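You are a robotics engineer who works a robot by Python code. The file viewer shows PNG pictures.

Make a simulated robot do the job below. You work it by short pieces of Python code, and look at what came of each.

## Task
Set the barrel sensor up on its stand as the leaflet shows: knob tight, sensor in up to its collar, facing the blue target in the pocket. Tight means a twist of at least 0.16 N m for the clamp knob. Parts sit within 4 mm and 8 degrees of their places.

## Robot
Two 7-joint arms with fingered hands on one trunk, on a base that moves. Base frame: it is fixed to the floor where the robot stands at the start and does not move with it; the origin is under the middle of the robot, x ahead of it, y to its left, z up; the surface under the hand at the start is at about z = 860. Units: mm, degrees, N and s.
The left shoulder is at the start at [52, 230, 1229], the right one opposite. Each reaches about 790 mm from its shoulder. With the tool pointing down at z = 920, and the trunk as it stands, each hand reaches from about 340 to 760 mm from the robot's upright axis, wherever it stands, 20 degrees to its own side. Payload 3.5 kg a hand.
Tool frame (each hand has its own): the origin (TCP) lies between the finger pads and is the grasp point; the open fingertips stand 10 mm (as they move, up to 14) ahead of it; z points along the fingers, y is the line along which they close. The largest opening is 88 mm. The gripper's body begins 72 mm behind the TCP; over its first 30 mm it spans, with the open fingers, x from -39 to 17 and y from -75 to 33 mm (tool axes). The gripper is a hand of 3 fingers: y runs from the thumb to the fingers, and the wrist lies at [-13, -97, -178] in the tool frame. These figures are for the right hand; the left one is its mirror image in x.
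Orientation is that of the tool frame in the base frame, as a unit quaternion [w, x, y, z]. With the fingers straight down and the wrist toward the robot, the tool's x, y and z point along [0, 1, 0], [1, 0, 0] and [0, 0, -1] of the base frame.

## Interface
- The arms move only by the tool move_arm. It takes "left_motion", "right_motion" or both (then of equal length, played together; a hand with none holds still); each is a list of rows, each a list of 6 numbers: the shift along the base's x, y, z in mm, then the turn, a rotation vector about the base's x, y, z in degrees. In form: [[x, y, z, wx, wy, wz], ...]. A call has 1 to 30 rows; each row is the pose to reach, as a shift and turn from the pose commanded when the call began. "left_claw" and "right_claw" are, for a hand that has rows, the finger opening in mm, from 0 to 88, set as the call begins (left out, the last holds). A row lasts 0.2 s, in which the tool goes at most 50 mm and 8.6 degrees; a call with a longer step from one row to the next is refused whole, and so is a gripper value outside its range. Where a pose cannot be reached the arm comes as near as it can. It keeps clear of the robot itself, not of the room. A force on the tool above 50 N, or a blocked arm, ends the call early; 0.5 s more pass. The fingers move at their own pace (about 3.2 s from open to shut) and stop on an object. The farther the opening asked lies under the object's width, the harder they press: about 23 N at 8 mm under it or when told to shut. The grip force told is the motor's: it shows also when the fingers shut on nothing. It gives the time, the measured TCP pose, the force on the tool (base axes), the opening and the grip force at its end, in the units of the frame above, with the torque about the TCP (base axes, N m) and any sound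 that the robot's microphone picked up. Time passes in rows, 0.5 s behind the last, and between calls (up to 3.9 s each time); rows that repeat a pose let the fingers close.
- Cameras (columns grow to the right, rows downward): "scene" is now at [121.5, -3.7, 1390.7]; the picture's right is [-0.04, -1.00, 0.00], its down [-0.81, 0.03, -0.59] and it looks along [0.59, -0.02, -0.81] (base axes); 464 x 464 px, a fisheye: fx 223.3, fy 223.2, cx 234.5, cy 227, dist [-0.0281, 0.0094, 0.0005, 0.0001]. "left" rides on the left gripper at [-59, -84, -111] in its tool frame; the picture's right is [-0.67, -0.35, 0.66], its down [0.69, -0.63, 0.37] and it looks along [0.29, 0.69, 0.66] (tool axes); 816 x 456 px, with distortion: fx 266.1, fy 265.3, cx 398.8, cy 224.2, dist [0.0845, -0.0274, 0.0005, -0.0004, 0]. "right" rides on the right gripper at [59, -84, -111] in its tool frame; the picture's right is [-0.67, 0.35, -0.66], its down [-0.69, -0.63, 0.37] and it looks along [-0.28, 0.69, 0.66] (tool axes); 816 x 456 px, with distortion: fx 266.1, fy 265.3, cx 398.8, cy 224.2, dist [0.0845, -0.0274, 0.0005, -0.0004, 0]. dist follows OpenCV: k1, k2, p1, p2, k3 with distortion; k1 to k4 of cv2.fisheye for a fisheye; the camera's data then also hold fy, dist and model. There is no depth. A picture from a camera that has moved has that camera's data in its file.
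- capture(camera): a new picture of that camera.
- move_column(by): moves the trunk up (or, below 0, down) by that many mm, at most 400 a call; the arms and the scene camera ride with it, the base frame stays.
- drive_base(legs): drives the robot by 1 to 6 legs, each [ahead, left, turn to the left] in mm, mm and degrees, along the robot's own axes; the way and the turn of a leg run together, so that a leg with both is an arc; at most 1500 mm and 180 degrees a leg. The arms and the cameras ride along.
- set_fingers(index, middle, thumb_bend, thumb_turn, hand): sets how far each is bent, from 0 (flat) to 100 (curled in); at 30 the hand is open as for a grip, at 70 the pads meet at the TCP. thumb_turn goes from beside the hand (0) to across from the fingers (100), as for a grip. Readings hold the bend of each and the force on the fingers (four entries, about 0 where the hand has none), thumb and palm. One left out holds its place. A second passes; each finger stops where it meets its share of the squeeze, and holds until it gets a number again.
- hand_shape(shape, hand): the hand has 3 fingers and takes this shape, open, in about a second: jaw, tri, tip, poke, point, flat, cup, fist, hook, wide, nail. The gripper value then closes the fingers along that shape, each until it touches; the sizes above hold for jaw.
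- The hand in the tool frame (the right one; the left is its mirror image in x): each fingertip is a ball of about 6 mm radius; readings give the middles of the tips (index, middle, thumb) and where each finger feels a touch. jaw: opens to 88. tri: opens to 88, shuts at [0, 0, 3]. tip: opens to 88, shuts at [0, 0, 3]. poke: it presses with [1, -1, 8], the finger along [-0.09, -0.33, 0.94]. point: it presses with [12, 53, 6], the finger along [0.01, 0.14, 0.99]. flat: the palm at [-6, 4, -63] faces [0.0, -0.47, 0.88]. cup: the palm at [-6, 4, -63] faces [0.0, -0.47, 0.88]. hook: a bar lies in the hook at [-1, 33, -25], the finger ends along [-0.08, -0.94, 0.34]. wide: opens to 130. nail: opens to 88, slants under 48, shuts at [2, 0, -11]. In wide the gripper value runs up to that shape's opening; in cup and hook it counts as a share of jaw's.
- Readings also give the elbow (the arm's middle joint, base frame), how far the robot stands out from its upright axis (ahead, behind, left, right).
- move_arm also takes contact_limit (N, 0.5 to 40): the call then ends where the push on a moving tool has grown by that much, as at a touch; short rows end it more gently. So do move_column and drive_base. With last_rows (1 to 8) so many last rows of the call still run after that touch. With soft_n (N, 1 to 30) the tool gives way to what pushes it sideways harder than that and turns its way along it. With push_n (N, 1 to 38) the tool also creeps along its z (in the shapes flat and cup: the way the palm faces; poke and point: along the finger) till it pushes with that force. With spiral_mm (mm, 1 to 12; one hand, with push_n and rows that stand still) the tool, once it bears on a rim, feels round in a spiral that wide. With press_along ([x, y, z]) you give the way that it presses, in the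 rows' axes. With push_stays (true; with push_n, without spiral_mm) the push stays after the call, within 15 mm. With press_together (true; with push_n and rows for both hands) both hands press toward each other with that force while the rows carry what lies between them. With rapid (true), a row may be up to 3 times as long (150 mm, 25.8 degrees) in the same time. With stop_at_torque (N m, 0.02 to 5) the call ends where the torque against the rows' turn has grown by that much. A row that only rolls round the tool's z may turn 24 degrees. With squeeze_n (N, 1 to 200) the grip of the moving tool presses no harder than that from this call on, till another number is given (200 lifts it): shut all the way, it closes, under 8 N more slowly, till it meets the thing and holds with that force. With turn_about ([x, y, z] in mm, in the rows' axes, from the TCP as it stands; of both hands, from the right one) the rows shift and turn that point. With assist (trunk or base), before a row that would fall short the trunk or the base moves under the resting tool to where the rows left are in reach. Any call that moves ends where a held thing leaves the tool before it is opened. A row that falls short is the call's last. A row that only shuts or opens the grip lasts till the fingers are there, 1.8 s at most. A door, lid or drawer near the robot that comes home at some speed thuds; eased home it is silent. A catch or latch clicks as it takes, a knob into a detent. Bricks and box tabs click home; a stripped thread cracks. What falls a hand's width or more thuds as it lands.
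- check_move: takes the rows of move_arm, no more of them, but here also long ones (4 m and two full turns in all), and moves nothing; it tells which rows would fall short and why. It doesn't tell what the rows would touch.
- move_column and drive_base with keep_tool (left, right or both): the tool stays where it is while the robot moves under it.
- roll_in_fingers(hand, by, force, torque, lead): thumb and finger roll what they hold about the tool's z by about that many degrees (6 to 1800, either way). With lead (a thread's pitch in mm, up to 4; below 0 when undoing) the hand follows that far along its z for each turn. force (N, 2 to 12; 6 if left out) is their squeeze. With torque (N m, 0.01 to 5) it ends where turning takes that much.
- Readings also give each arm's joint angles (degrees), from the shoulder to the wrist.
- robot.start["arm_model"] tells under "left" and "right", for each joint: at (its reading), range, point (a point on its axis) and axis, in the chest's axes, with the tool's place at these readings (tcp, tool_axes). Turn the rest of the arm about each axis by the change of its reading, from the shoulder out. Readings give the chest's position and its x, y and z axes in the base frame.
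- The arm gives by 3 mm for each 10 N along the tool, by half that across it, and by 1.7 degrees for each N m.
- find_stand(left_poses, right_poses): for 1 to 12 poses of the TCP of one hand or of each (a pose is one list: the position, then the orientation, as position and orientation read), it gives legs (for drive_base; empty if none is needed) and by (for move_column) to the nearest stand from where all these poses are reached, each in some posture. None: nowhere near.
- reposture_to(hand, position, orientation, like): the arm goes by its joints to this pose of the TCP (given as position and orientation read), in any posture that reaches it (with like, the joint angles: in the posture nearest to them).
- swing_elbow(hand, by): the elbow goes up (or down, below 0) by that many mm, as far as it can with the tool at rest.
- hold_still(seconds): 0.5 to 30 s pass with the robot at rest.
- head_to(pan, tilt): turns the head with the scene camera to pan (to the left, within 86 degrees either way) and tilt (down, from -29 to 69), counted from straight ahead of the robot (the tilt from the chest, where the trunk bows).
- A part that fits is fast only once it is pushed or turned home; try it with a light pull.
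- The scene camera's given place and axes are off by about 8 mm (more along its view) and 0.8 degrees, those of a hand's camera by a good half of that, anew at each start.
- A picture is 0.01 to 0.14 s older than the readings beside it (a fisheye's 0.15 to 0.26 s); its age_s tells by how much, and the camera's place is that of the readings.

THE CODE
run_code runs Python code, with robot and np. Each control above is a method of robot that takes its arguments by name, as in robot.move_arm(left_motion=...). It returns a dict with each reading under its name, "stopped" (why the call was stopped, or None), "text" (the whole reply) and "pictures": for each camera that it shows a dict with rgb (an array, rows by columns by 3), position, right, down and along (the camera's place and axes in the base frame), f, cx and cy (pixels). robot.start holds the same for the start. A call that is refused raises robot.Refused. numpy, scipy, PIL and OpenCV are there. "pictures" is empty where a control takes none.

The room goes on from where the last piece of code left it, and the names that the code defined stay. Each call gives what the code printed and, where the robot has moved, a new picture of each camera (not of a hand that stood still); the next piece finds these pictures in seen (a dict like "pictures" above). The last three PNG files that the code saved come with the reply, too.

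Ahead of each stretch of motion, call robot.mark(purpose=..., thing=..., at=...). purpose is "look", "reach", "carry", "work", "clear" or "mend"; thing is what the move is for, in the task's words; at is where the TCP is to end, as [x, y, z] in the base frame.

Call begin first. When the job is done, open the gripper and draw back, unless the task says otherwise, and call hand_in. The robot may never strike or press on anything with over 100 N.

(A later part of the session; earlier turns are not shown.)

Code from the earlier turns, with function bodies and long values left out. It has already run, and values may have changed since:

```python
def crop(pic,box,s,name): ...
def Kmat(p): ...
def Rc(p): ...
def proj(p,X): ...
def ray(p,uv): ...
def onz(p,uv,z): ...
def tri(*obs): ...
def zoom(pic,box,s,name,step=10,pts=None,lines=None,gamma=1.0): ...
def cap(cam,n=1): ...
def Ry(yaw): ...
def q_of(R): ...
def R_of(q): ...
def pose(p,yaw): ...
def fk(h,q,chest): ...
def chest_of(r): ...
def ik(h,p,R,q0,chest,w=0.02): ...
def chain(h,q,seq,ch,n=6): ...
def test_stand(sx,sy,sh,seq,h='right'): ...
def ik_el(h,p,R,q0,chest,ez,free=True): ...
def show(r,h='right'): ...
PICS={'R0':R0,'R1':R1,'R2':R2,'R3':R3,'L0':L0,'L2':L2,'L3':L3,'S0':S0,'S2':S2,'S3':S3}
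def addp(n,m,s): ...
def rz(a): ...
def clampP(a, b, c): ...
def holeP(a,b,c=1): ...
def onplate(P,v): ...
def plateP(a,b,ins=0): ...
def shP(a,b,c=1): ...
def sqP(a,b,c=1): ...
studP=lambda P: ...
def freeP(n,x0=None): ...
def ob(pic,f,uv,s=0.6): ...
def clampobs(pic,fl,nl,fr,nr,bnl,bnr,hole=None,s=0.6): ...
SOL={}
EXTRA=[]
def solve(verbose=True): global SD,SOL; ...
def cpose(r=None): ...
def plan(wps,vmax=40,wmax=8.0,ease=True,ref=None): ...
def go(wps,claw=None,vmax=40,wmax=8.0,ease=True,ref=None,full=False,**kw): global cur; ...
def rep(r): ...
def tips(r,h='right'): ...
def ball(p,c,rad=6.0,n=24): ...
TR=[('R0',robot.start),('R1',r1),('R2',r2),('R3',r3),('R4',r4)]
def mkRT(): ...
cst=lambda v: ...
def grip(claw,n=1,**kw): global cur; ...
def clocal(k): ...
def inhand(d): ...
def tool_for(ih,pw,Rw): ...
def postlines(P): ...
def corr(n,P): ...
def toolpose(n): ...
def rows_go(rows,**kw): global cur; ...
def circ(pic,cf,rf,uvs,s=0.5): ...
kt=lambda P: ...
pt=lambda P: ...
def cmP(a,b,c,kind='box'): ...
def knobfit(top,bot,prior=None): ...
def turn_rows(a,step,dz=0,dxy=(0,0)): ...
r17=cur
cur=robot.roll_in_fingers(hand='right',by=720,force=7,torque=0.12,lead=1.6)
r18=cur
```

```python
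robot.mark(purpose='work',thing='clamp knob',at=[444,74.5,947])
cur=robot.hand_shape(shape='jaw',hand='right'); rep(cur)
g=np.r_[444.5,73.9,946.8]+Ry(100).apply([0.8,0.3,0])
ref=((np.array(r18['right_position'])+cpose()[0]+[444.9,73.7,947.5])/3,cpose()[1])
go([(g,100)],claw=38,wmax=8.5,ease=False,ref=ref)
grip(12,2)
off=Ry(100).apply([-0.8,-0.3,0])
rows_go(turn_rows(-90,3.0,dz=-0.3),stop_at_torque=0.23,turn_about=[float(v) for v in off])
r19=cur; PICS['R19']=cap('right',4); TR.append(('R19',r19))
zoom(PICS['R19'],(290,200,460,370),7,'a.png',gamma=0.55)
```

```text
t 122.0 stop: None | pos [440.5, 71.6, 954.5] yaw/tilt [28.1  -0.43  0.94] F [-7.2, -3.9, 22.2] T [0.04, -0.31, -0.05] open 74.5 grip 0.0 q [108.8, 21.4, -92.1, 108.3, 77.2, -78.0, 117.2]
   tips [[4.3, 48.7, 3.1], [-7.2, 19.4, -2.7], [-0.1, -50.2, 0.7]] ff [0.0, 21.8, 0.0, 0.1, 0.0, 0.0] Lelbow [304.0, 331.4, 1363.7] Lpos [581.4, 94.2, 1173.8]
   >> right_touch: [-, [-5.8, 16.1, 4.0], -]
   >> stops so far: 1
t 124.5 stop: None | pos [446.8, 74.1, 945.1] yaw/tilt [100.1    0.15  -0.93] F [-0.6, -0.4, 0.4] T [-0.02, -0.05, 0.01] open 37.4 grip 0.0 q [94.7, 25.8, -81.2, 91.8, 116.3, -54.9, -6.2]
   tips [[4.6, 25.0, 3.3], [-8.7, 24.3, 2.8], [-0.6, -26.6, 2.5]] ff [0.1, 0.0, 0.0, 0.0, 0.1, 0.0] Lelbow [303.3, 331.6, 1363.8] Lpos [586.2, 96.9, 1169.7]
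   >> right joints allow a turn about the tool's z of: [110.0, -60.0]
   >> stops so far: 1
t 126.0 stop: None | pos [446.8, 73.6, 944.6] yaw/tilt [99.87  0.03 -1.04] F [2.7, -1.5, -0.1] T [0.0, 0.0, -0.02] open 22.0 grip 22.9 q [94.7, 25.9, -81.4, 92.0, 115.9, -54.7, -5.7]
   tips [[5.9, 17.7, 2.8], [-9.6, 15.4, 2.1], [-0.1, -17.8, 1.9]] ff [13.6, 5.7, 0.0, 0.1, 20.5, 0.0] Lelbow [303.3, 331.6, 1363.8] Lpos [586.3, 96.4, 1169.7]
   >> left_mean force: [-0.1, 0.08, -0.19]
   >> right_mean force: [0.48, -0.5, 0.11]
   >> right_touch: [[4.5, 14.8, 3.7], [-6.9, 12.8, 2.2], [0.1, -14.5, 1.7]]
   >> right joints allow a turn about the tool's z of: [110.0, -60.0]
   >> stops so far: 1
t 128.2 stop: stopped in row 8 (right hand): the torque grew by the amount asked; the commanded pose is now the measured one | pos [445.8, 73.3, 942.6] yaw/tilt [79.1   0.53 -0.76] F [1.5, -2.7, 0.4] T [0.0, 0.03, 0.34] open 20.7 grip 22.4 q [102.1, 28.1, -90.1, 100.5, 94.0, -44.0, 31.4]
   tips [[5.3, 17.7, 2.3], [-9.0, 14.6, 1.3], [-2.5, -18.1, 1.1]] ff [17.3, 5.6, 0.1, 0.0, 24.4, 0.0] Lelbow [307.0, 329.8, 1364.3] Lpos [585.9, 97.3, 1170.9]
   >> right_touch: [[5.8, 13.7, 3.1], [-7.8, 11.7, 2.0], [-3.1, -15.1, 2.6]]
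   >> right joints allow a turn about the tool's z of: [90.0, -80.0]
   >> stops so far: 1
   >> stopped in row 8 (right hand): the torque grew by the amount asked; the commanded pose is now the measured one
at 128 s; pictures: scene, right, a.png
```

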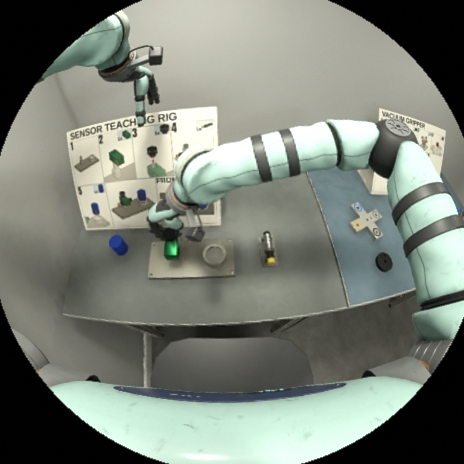

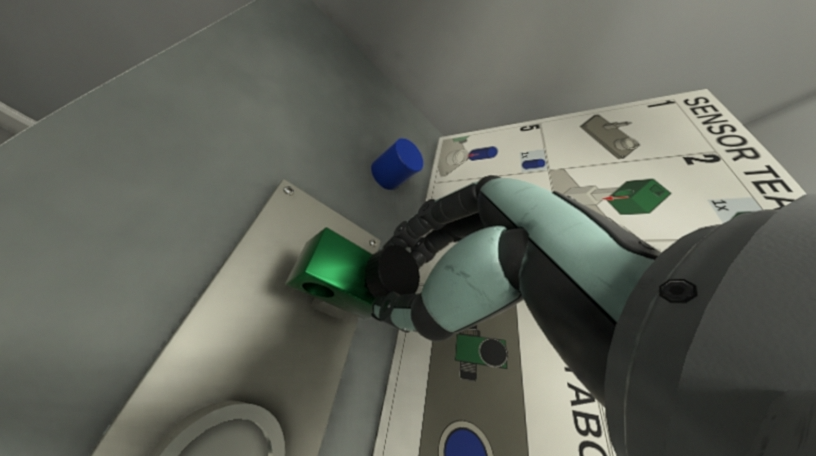

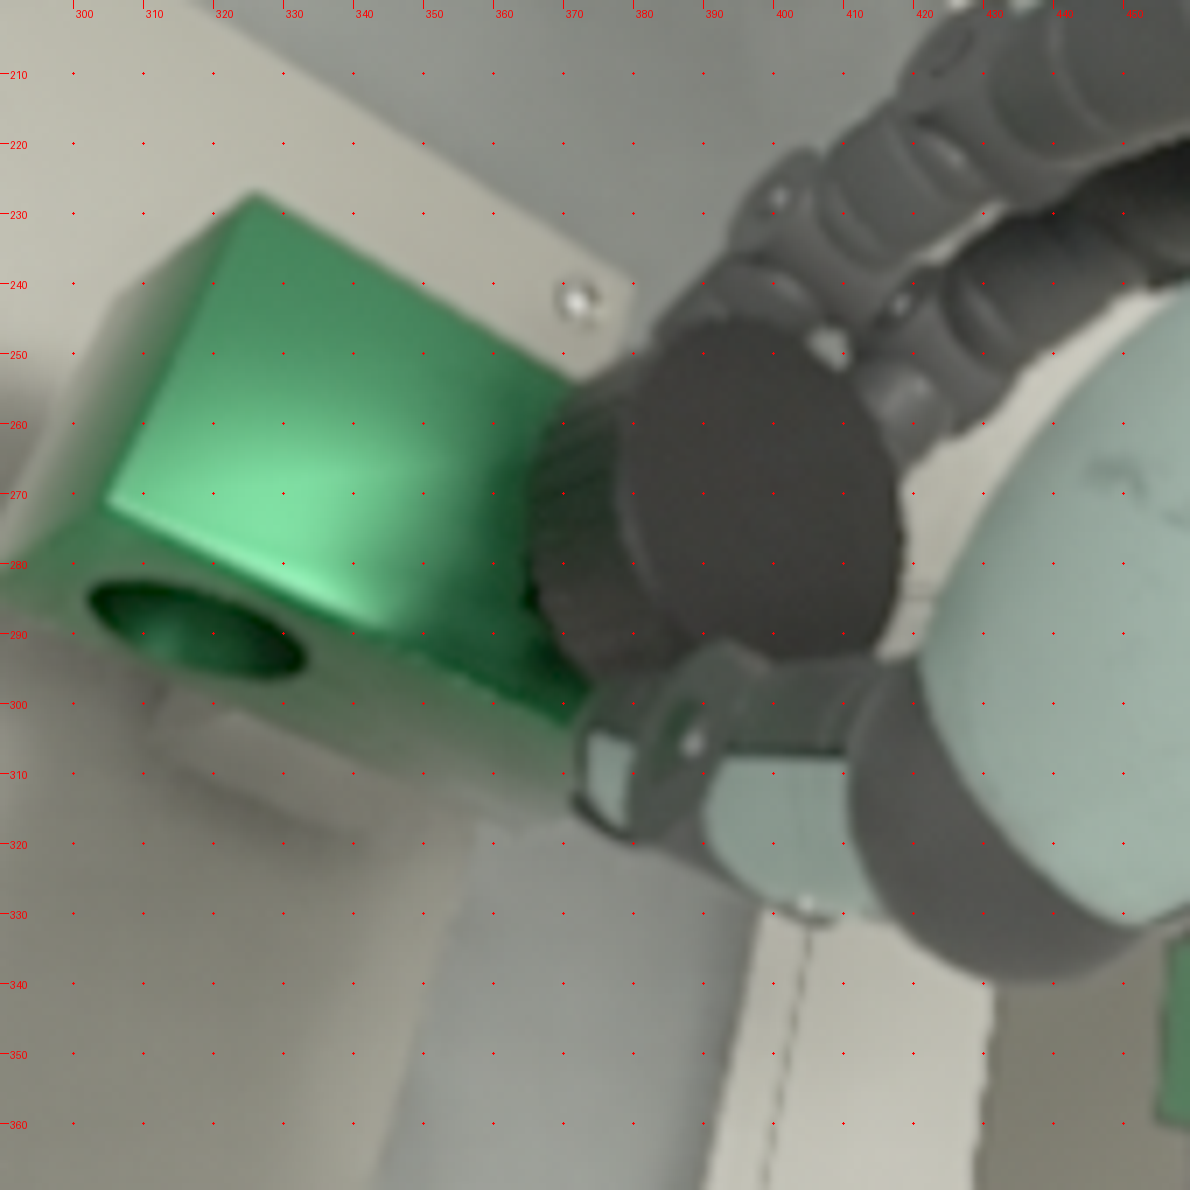

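```python
print([l for l in r19['text'].split('\n') if 'sound' in l or 'heard' in l])
C={n:corr(n,SOL) for n in ('R0','R14','S6','S0')}
print('tail',tri((C['R0'],(195.8,322.8)),(C['R14'],(512,432))))
print('yellow/black',tri((C['R0'],(204.5,313.5)),(C['R14'],(510.7,417.5))))
print('collar',tri((C['R0'],(219.5,297)),(C['R14'],(507.5,392)),(C['S6'],(269.3,250.5))))
print('tip',tri((C['R0'],(251.5,263)),(C['R14'],(502.3,339.8))))
zoom(PICS['R18'],(150,50,340,280),5,'a.png',gamma=0.8)
zoom(PICS['R19'],(360,130,435,200),13,'b.png',gamma=0.8)
```

```text
[]
tail (array([ 398.2 , -151.9 ,  885.56]), [array([-0.4,  0.4]), array([ 0. , -0.6])])
yellow/black (array([ 409.3 , -151.37,  885.88]), [array([-0.3,  0.3]), array([ 0. , -0.4])])
collar (array([ 430.61, -149.95,  886.02]), [array([ 0. , -0.1]), array([ 0.3, -0.6]), array([-0. ,  0.3])])
tip (array([ 481.5 , -147.71,  886.43]), [array([-0.2,  0.3]), array([ 0.1, -0.4])])
at 128 s; pictures: a.png, b.png
```

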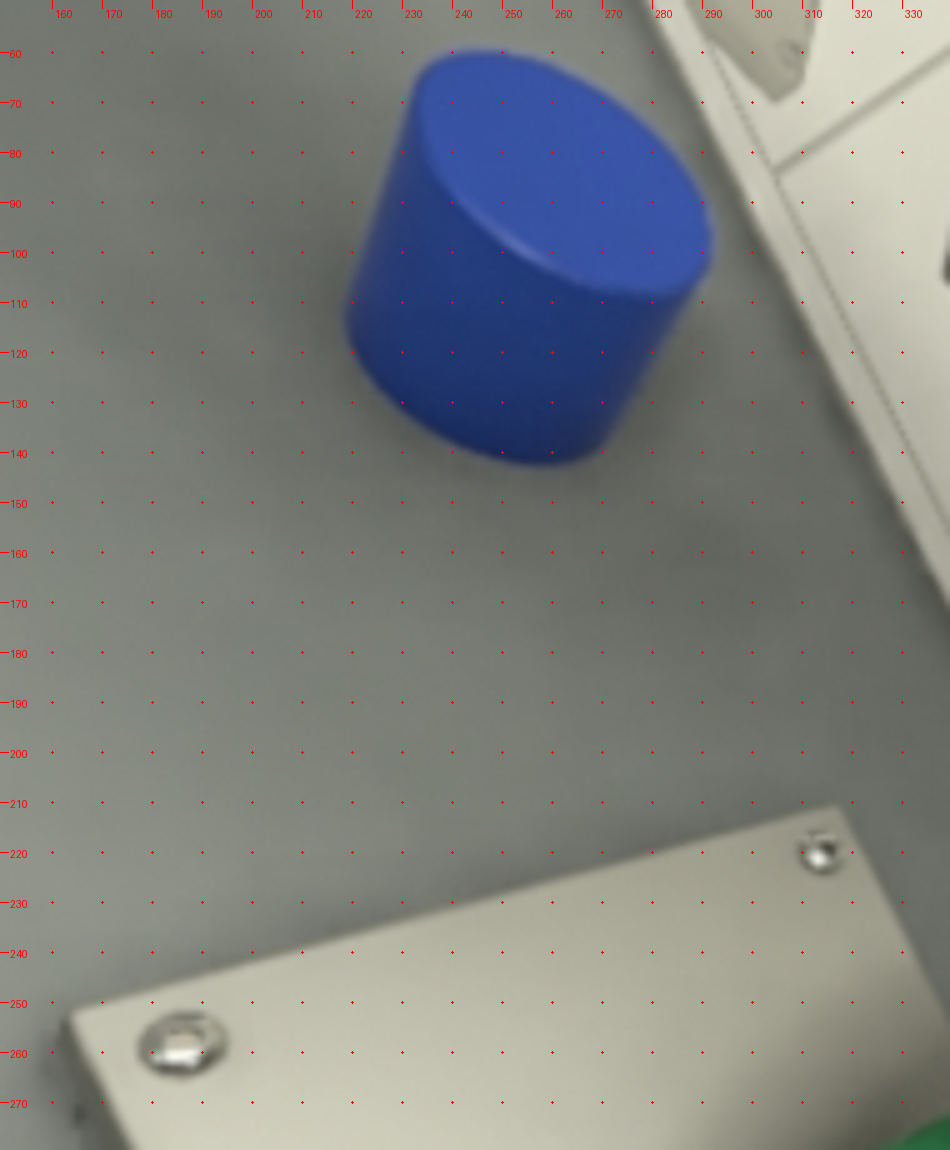

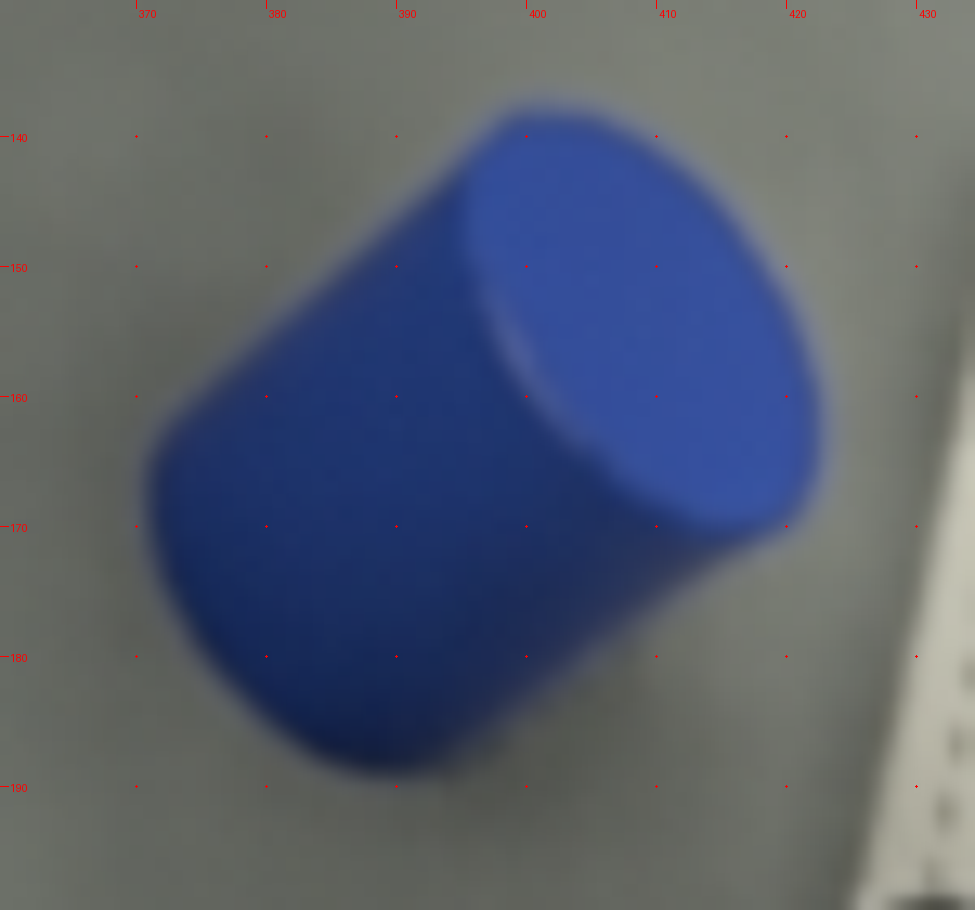

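```python
robot.mark(purpose='clear',thing='clamp knob',at=[445,70,972])
grip(42,1)
robot.mark(purpose='reach',thing='barrel sensor',at=[420,-150.6,889])
W=[((445,71,972),80),((432,-50,968),87),((420,-150.6,922),93)]
go(W,vmax=30)
r20=cur; PICS['R20']=cap('right',4); TR.append(('R20',r20)); PICS['S20']=cap('scene',3)
zoom(PICS['R20'],(295,225,455,385),7,'a.png',gamma=0.7)
```

```text
t 129.6 stop: None | pos [445.5, 74.9, 942.6] yaw/tilt [78.75  0.53 -0.75] F [-0.4, -0.4, -0.4] T [0.04, 0.01, 0.0] open 41.4 grip 0.0 q [102.1, 28.0, -90.2, 100.5, 93.5, -44.1, 32.3]
   tips [[5.3, 27.4, 2.8], [-9.0, 26.8, 3.0], [-0.2, -28.2, 2.2]] ff [0.0, 0.0, 0.0, 0.0, 0.0, 0.0] Lelbow [307.0, 329.8, 1364.3] Lpos [585.1, 97.0, 1171.1]
   >> left_mean force: [0.02, 0.15, -0.2]
   >> right_mean force: [0.69, -0.88, 0.64]
   >> right joints allow a turn about the tool's z of: [90.0, -80.0]
   >> stops so far: 1
t 134.0 stop: None | pos [419.9, -150.3, 921.9] yaw/tilt [92.63 -0.23 -0.11] F [0.9, 0.5, -0.2] T [0.0, 0.0, -0.01] open 41.4 grip 0.0 q [83.3, 68.0, -85.3, 124.1, 112.9, -45.5, -16.5]
   tips [[5.3, 27.4, 2.8], [-9.0, 26.8, 3.0], [-0.2, -28.2, 2.2]] ff [0.0, 0.0, 0.0, 0.0, 0.1, 0.1] Lelbow [303.8, 328.7, 1365.2] Lpos [585.6, 96.6, 1171.0]
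   >> right joints allow a turn about the tool's z of: [110.0, -240.0]
   >> stops so far: 1
at 134 s; pictures: scene, right, a.png
```

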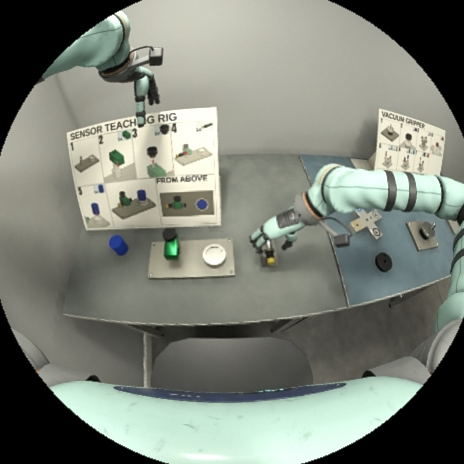

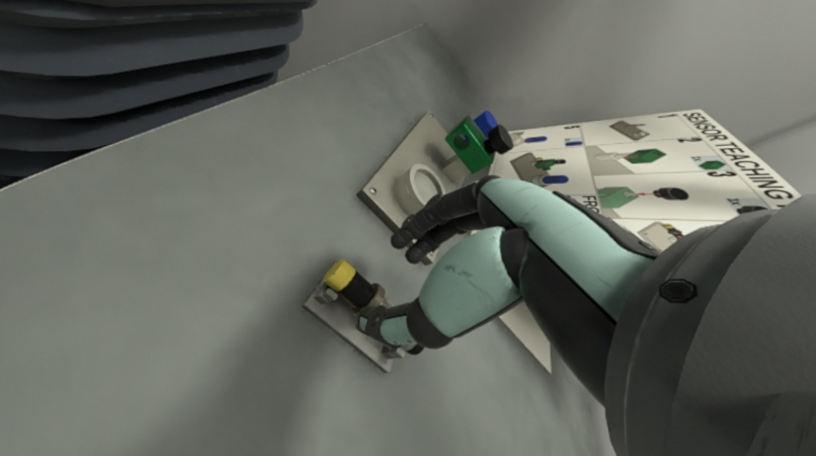

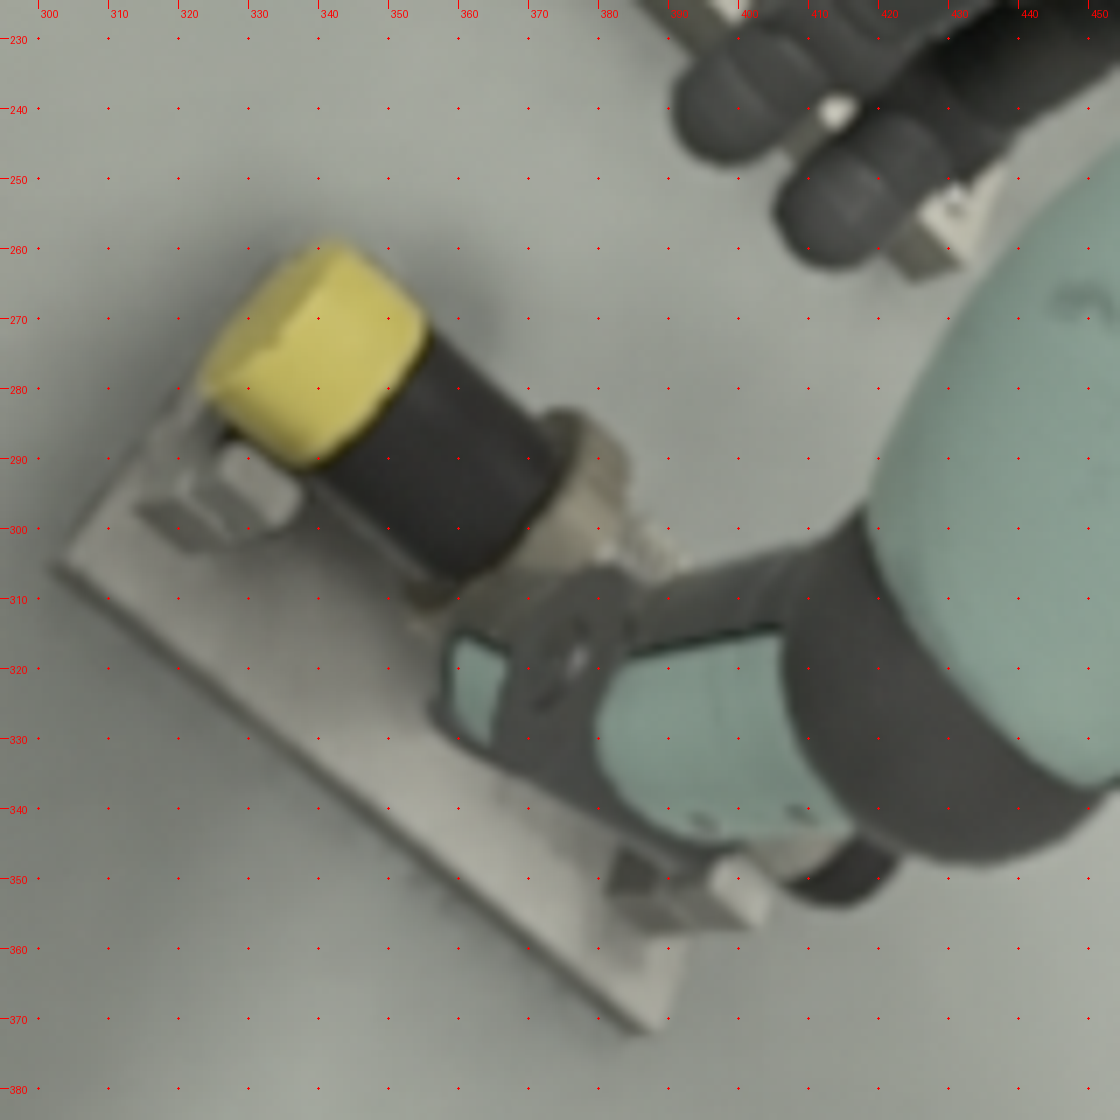

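```python
mkRT()
addp('sen',[433,-150,886,2.9],[10,10,10,5]); addp('sdim',[8,11,8,8.3,5.5,24,35,48.5],[2,2,2,2,2,4,4,4]) # rb, rc, rblack, ryellow, tc, s_yb, s_tail, s_tip
def senF(P): return P['sen'][:3],rz(P['sen'][3])
def ring(F,s,r,n=48):
    t=np.linspace(0,2*np.pi,n+1); return F[0]+np.stack([s+0*t,r*np.cos(t),r*np.sin(t)],1)@F[1].T
def rings(P):
    rb,rc,rk,ry,tc,syb,stl,stp=P['sdim']
    return {'tip':(stp,rb),'cf':(0,rc),'cr':(-tc,rc),'kc':(-tc,rk),'yb':(-syb,ry),'tail':(-stl,ry),'bc':(0,rb)}
def curve_res(p,X,uvs):
    q=proj(p,X); a=q[:-1]; d=q[1:]-a; L=(d**2).sum(1)+1e-12; out=[]
    for u in np.array(uvs,float):
        t=np.clip(((u-a)*d).sum(1)/L,0,1); e=u-a-t[:,None]*d; D=np.hypot(*e.T); i=D.argmin()
        out.append(D[i]*np.sign(d[i,0]*e[i,1]-d[i,1]*e[i,0]))
    return np.array(out)
def sil_res(p,F,r,uvs):
    out=[]
    for uv in uvs:
        v=ray(p,uv); n=np.cross(v,F[1][:,0]); n/=np.linalg.norm(n)
        out.append((abs((F[0]-p['position'])@n)-r)*p['f']/np.linalg.norm(F[0]-p['position']))
    return np.array(out)
def sen_res(p,F,P,D):
    o=[]; rg=rings(P)
    for k,uvs in D.items():
        o.append(curve_res(p,ring(F,*rg[k]),uvs) if k in rg else sil_res(p,F,P['sdim'][{'Sb':0,'Sc':1,'Sk':2,'Sy':3}[k]],uvs))
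    return np.concatenate(o)
SO={'R20':{'tail':[(322.8,279.5),(326,272.5),(332,265),(338,260),(342,259),(335,271),(329,277.5)],'yb':[(355.8,273),(352,279.5),(346,286.5),(340,291)],'kc':[(374,292),(370,299),(363,307)],'cf':[(384.3,291),(384,299)],'cr':[(377,289),(372,283.3),(354,311.5)],'Sy':[(349,263.7),(354,268.5),(330,287)],'Sk':[(360,275.3),(370,284),(343,297),(352,304.5)],'Sc':[(380,285)],'Sb':[(388,299.5),(392,303)],'tip':[(423,347.5),(419.5,352),(414,354.3)]},
'R14':{'tail':[(503,430),(512,431.7),(521.5,434)],'yb':[(506,415.8),(513,416.3),(520,418)],'cr':[(503,394.3),(510,394.6),(518,397)],'cf':[(503,386.3),(512,386.8),(518,389)],'tip':[(497,338.3),(502,337.8),(507,339)],'Sy':[(521.8,426),(502.2,426)],'Sk':[(500.4,398),(501.2,410),(517.8,400),(519.7,414)],'Sc':[(520.6,394),(494.6,390)],'Sb':[(510.6,346),(512,360),(514.4,380),(494.8,342),(496.6,360),(498.3,380)]},
'R0':{'tail':[(189,320),(195,324.8),(202,328.3)],'yb':[(199,309),(205,311.3),(210.5,315.5)],'cr':[(210,296.3),(216,297),(223,302.5)],'cf':[(215,288.8),(222,291),(228,295.5)],'tip':[(248,260),(253,262),(256.7,266)],'Sy':[(192,313.5),(208,323.5)],'Sk':[(204,302.5),(218,309.8)],'Sb':[(244,262),(255.3,270),(221,285),(233,292.3)]}}
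for n in SO: EXTRA.append(lambda P,n=n: sen_res(corr(n,P),senF(P),P,SO[n])/0.6)
ob('R20',plateP(1,-1,1),(431,253.3),.8); ob('R20',plateP(1,-1),(432.3,262.3),.8); ob('R20',plateP(-1,-1,1),(372.5,190.5),1.2)
# target
addp('tgt',[449,230,912,19.5],[20,20,20,3]); tt=lambda P:P['tgt'][:3]; tb=lambda P:np.r_[P['tgt'][:2],P['tz'][0]]; trr=lambda P:P['tgt'][3]
circ('R18',tt,trr,[(246,59.3),(260,62.3),(275,70.5),(287,83.5),(292.2,97),(289.5,105.5),(278,109.3),(262,105.5),(246,95),(235,81),(232.3,69),(237,61.3)],.7)
circ('R18',tb,trr,[(218.5,114),(221.5,123),(230,132),(243,139.7),(258,142.6),(268,140)],.7)
circ('R19',tt,trr,[(402,137.2),(410,140.2),(417.5,148),(422,157),(423,164),(420,170.3),(412,170.5),(404,164.5),(397.5,155),(394.8,145)],.9)
circ('R19',tb,trr,[(370.6,167),(372.5,175.5),(377,182.3),(383,187.5),(390,189.4)],.9)
circ('R14',tt,trr,[(10,89),(40,92.5),(70,104.5),(90,119.7),(99,139),(90,158),(70,168.5),(35,173),(5,169.8)],.7)
circ('R14',tb,trr,[(5,206.5),(25,212.7),(45,214.4),(70,211.8),(90,202.7),(101,191)],.7)
for f,uv in [(cmP(-1,1,1),(301.3,293)),(cmP(-1,-1,1),(327.6,347.6)),(cmP(-1,-1,0),(304,351.6)),(plateP(1,1,1),(313.6,220)),(plateP(1,1),(317,210)),(plateP(-1,1,1),(186,258.3)),(plateP(-1,1),(163,252))]: ob('R18',f,uv,.7)
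for f,uv in [(cmP(-1,1,1),(325.8,226.2)),(cmP(-1,-1,1),(304,271.5)),(cmP(0,-1,0,'bore'),(317.8,289.5)),(plateP(1,1,1),(372.2,242.3)),(plateP(1,1),(380.6,239.3))]: ob('R19',f,uv,.7)
import time; t0=time.time(); solve(False); print(time.time()-t0)
for k in ('sen','sdim','tgt','cm','camR','pocket_top','pkdim','tz'): print(k,SOL[k],SD[k])
C={n:corr(n,SOL) for n in ('R0','R14','R20')}
F=senF(SOL)
def onplane(p,uv,c,n): v=ray(p,uv); return p['position']+v*((c-p['position'])@n)/(v@n)
for yy in (9,11,13):
  print(yy,[F[1].T@(onplane(C['R20'],uv,F[0]-yy*F[1][:,1],F[1][:,1])-F[0]) for uv in [(325.3,291.7),(334.7,299.8),(328.5,287.3),(338,295)]],[F[1].T@(onplane(C['R14'],uv,F[0]+yy*F[1][:,1],F[1][:,1])-F[0]) for uv in [(502,423),(501.3,412.3),(504.8,423.3),(504.2,412.8)]])
zoom(C['R20'],(295,225,455,385),7,'a.png',gamma=0.7,lines=[ring(F,*v) for v in rings(SOL).values()])
zoom(C['R20'],(400,100,520,220),8,'b.png',gamma=0.6)
print(toolpose('R20')[0])
```

```text
25.553208589553833
sen [ 433.93 -150.39  885.38    3.05] [0.44 0.43 0.77 0.3 ]
sdim [ 8.3  11.51  8.52  8.86  6.85 24.37 36.13 47.11] [0.2  0.24 0.19 0.18 0.3  0.3  0.29 0.38]
tgt [452.63 235.16 903.74  20.02] [0.63 0.77 0.77 0.18]
cm [ 0.28 -0.21  0.18  0.21 -1.23  0.15] [0.23 0.24 0.22 0.37 0.31 0.23]
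camR [-0.64 -1.79 -5.17 -0.12  0.28  0.  ] [0.46 0.44 0.56 0.1  0.1  0.09]
pocket_top [420.6  -22.11 896.2 ] [0.43 0.43 0.81]
pkdim [26.   20.52  5.72] [0.15 0.18 0.26]
tz [860.97] [0.8]
9 [array([-28.4 ,  -9.  , -11.12]), array([-19.86,  -9.  , -11.66]), array([-30.5 ,  -9.  ,  -3.86]), array([-22.51,  -9.  ,  -3.77])] [array([-30.64,   9.  ,  -4.84]), array([-22.17,   9.  ,  -4.46]), array([-30.57,   9.  ,  -1.83]), array([-22.31,   9.  ,  -1.31])]
11 [array([-29.7 , -11.  ,  -6.91]), array([-21.38, -11.  ,  -7.43]), array([-31.74, -11.  ,   0.16]), array([-23.96, -11.  ,   0.25])] [array([-30.72,  11.  ,  -3.61]), array([-22.3 ,  11.  ,  -3.23]), array([-30.64,  11.  ,  -0.61]), array([-22.43,  11.  ,  -0.09])]
13 [array([-31.  , -13.  ,  -2.71]), array([-22.9 , -13.  ,  -3.21]), array([-32.98, -13.  ,   4.18]), array([-25.41, -13.  ,   4.26])] [array([-30.79,  13.  ,  -2.37]), array([-22.43,  13.  ,  -1.99]), array([-30.71,  13.  ,   0.61]), array([-22.56,  13.  ,   1.12])]
[ 419.16 -150.08  921.57]
at 134 s; pictures: a.png, b.png
```

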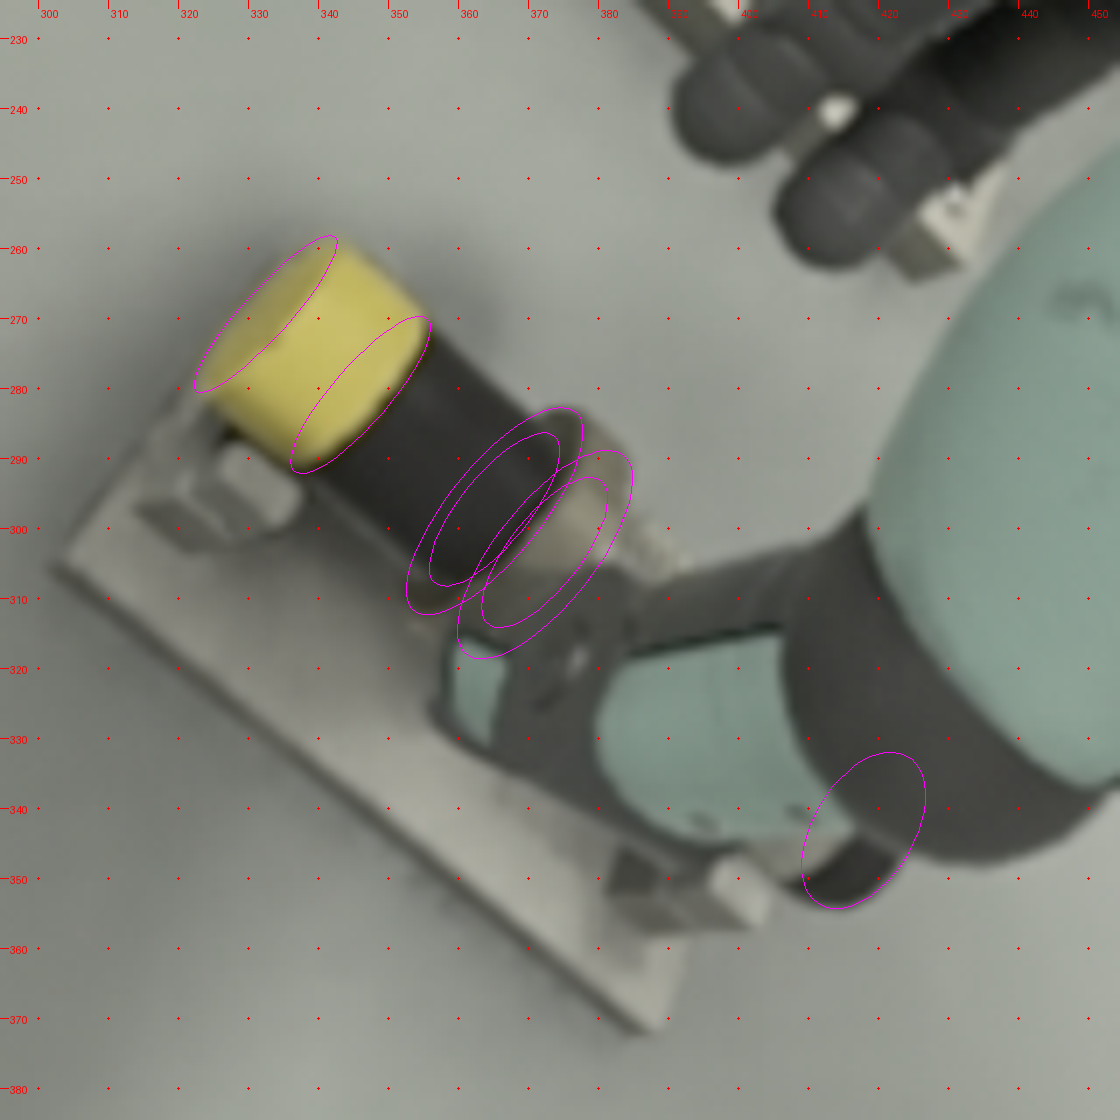

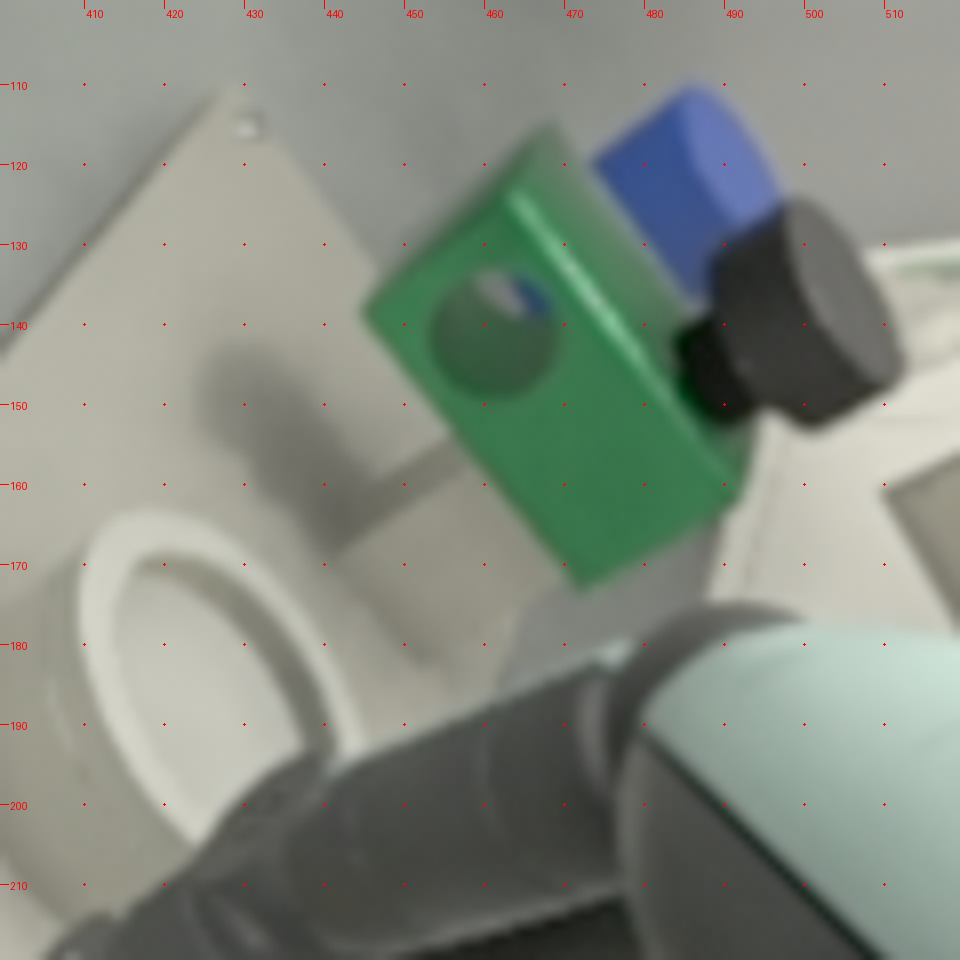

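```python
g=F[0]+F[1]@[-13.0,0,2.2]; print(g)
ref=((toolpose('R20')[0]*2+cpose()[0])/3,cpose()[1])
robot.mark(purpose='reach',thing='barrel sensor',at=[float(v) for v in g])
go([(g,93.05)],vmax=14,ref=ref)
r21=cur; PICS['R21']=cap('right',4); TR.append(('R21',r21))
zoom(corr('R21',SOL),(325,215,465,355),8,'a.png',gamma=0.7,lines=[ring(F,*v) for v in rings(SOL).values()])
zoom(PICS['R21'],(325,215,465,355),8,'b.png',gamma=0.7)
```

```text
[ 420.95 -151.08  887.58]
t 135.2 stop: None | pos [420.3, -151.9, 889.2] yaw/tilt [93.32  0.   -0.  ] F [0.7, 0.1, 0.1] T [-0.04, 0.0, 0.04] open 41.4 grip 0.1 q [79.1, 65.8, -86.2, 121.5, 109.6, -43.6, -19.4]
   tips [[5.3, 27.4, 2.8], [-9.0, 26.8, 3.0], [-0.2, -28.2, 2.2]] ff [0.0, 0.0, 0.1, 0.0, 0.0, 0.0] Lelbow [303.8, 328.7, 1365.2] Lpos [585.6, 96.6, 1171.1]
   >> right joints allow a turn about the tool's z of: [110.0, -240.0]
   >> stops so far: 1
at 135 s; pictures: scene, right, a.png, b.png
```

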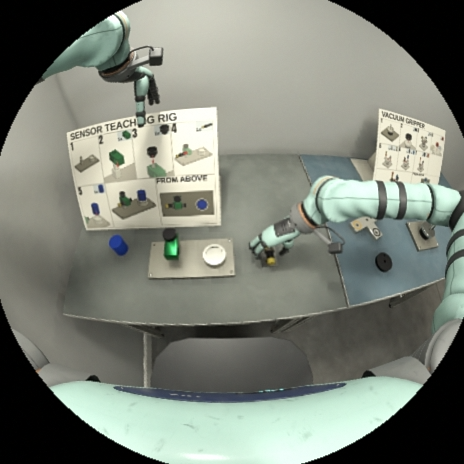

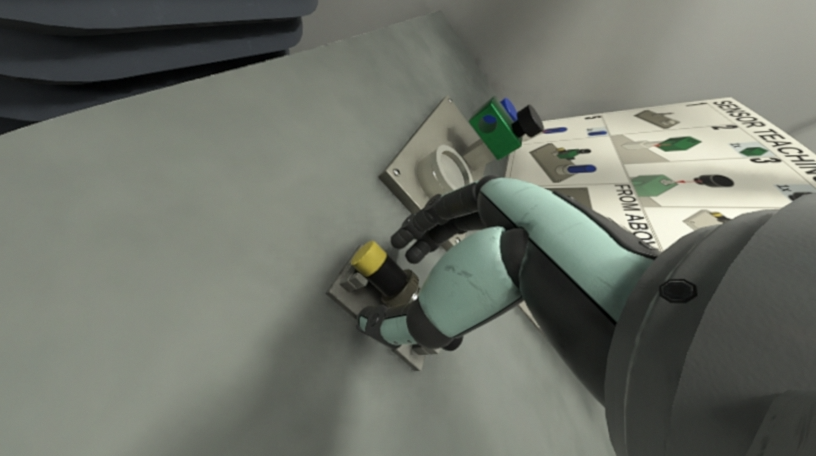

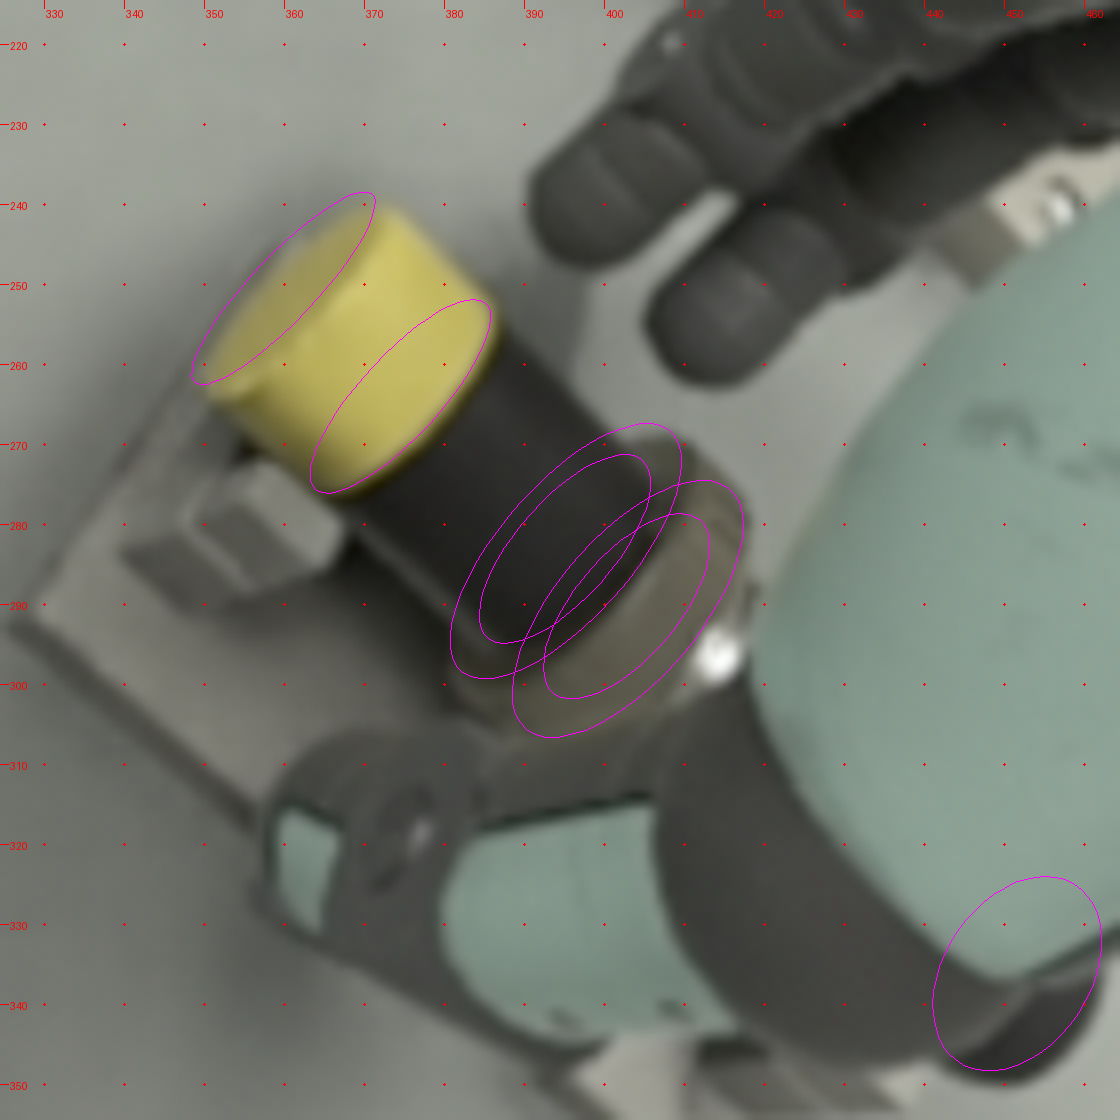

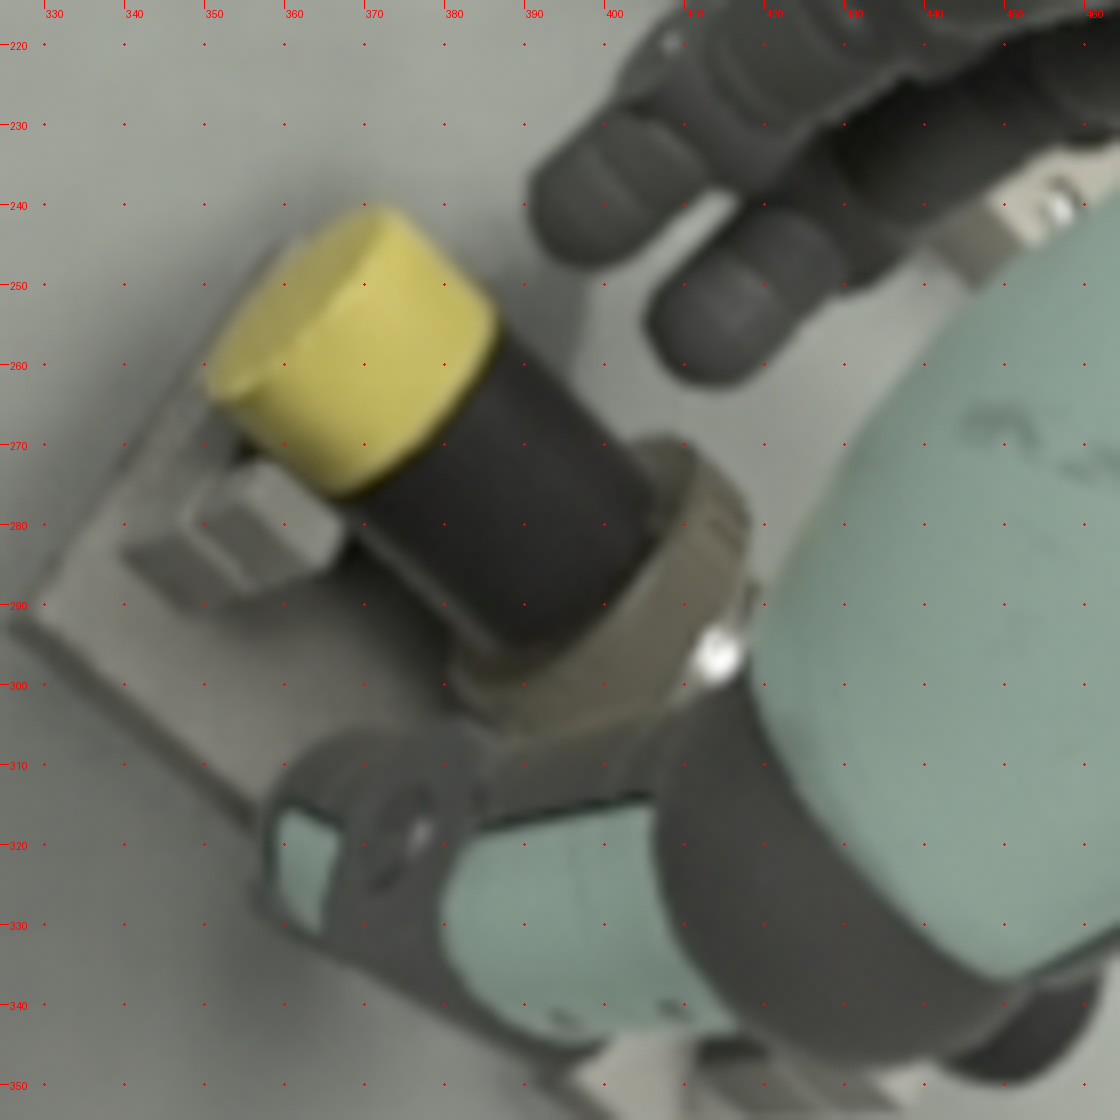

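```python
mkRT()
SO['R21']={'tail':[(350.2,262),(353,255.5),(359,248.3),(366,242.3),(371.5,240),(369,249),(362,257.3)],'yb':[(386.8,255),(384,261.3),(378,269),(371,275)],'kc':[(406.3,279),(402,286),(396,292.7)],'cf':[(418.4,281),(417,288),(409,301)],'cr':[(411,273),(405,269),(380.7,298),(398,292.5)],'Sy':[(378,243.6),(384,249.4),(358,270.7)],'Sk':[(392,259),(400,267.3),(373,284),(380,290.5)],'Sc':[(414,272.7)],'tip':[(462.3,337),(460,343),(455,348.5),(449,350.3),(444,348.5)]}
EXTRA.append(lambda P: sen_res(corr('R21',P),senF(P),P,SO['R21'])/0.6)
ob('R21',plateP(1,-1,1),(457,240),.8)
for f,uv in [(cmP(-1,1,1),(468,114.5)),(cmP(-1,-1,1),(463.5,122.7)),(cmP(-1,-1,0),(444.2,138.5)),(cmP(1,-1,0),(472,173.5)),(cmP(1,-1,1),(492.3,161.7)),(cmP(0,-1,0,'bore'),(461.3,141.4)),(plateP(-1,1,1),(430.4,115))]: ob('R20',f,uv,.6)
solve(False)
for k in ('sen','sdim','cm','camR'): print(k,SOL[k],SD[k])
F=senF(SOL); tp=toolpose('R21'); print(tp[0],F[1].T@(tp[0]-F[0]))
```

```text
sen [ 434.16 -150.55  885.2     2.62] [0.4  0.4  0.71 0.24]
sdim [ 8.33 11.7   8.7   9.    7.12 24.54 35.93 46.97] [0.19 0.18 0.14 0.14 0.23 0.24 0.24 0.32]
cm [ 0.23 -0.23  0.21  0.1  -1.1   0.14] [0.22 0.24 0.22 0.36 0.28 0.23]
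camR [-0.54 -1.91 -4.99 -0.15  0.24 -0.03] [0.44 0.43 0.54 0.1  0.09 0.08]
[ 420.57 -151.56  889.71] [-13.62  -0.39   4.51]
at 135 s; pictures: none, as the robot has not moved
```

```python
rows_go([[0.5,0.4,-2.0,0,0,-0.5]]*7,right_claw=2)
r22=cur; PICS['R22']=cap('right',4); TR.append(('R22',r22))
zoom(PICS['R22'],(325,215,465,355),8,'b.png',gamma=0.7)
bore=cmP(0,1,0,'bore')(SOL); bore2=cmP(0,-1,0,'bore')(SOL); print(bore,bore2)
```

```text
t 137.1 stop: None | pos [422.3, -151.9, 887.8] yaw/tilt [92.64  0.   -0.  ] F [0.9, 0.7, 0.4] T [0.01, 0.03, -0.02] open 14.8 grip 19.7 q [79.0, 65.5, -86.3, 121.1, 109.0, -43.2, -18.8]
   tips [[5.5, 10.8, 3.9], [-9.4, 13.1, 3.5], [1.2, -15.1, 1.9]] ff [12.1, 6.4, 0.0, 0.1, 16.0, 0.0] Lelbow [303.8, 328.7, 1365.2] Lpos [586.0, 97.1, 1170.8]
   >> left_mean force: [0.3, -0.23, -0.26]
   >> right_mean force: [0.46, 0.83, -0.12]
   >> right_touch: [[7.2, 7.0, 3.2], [-9.4, 10.2, 2.3], [0.8, -10.5, 2.2]]
   >> right joints allow a turn about the tool's z of: [10.0, -240.0]
   >> stops so far: 1
[416.88  87.34 915.05] [418.1   58.09 915.  ]
at 137 s; pictures: scene, right, b.png
```

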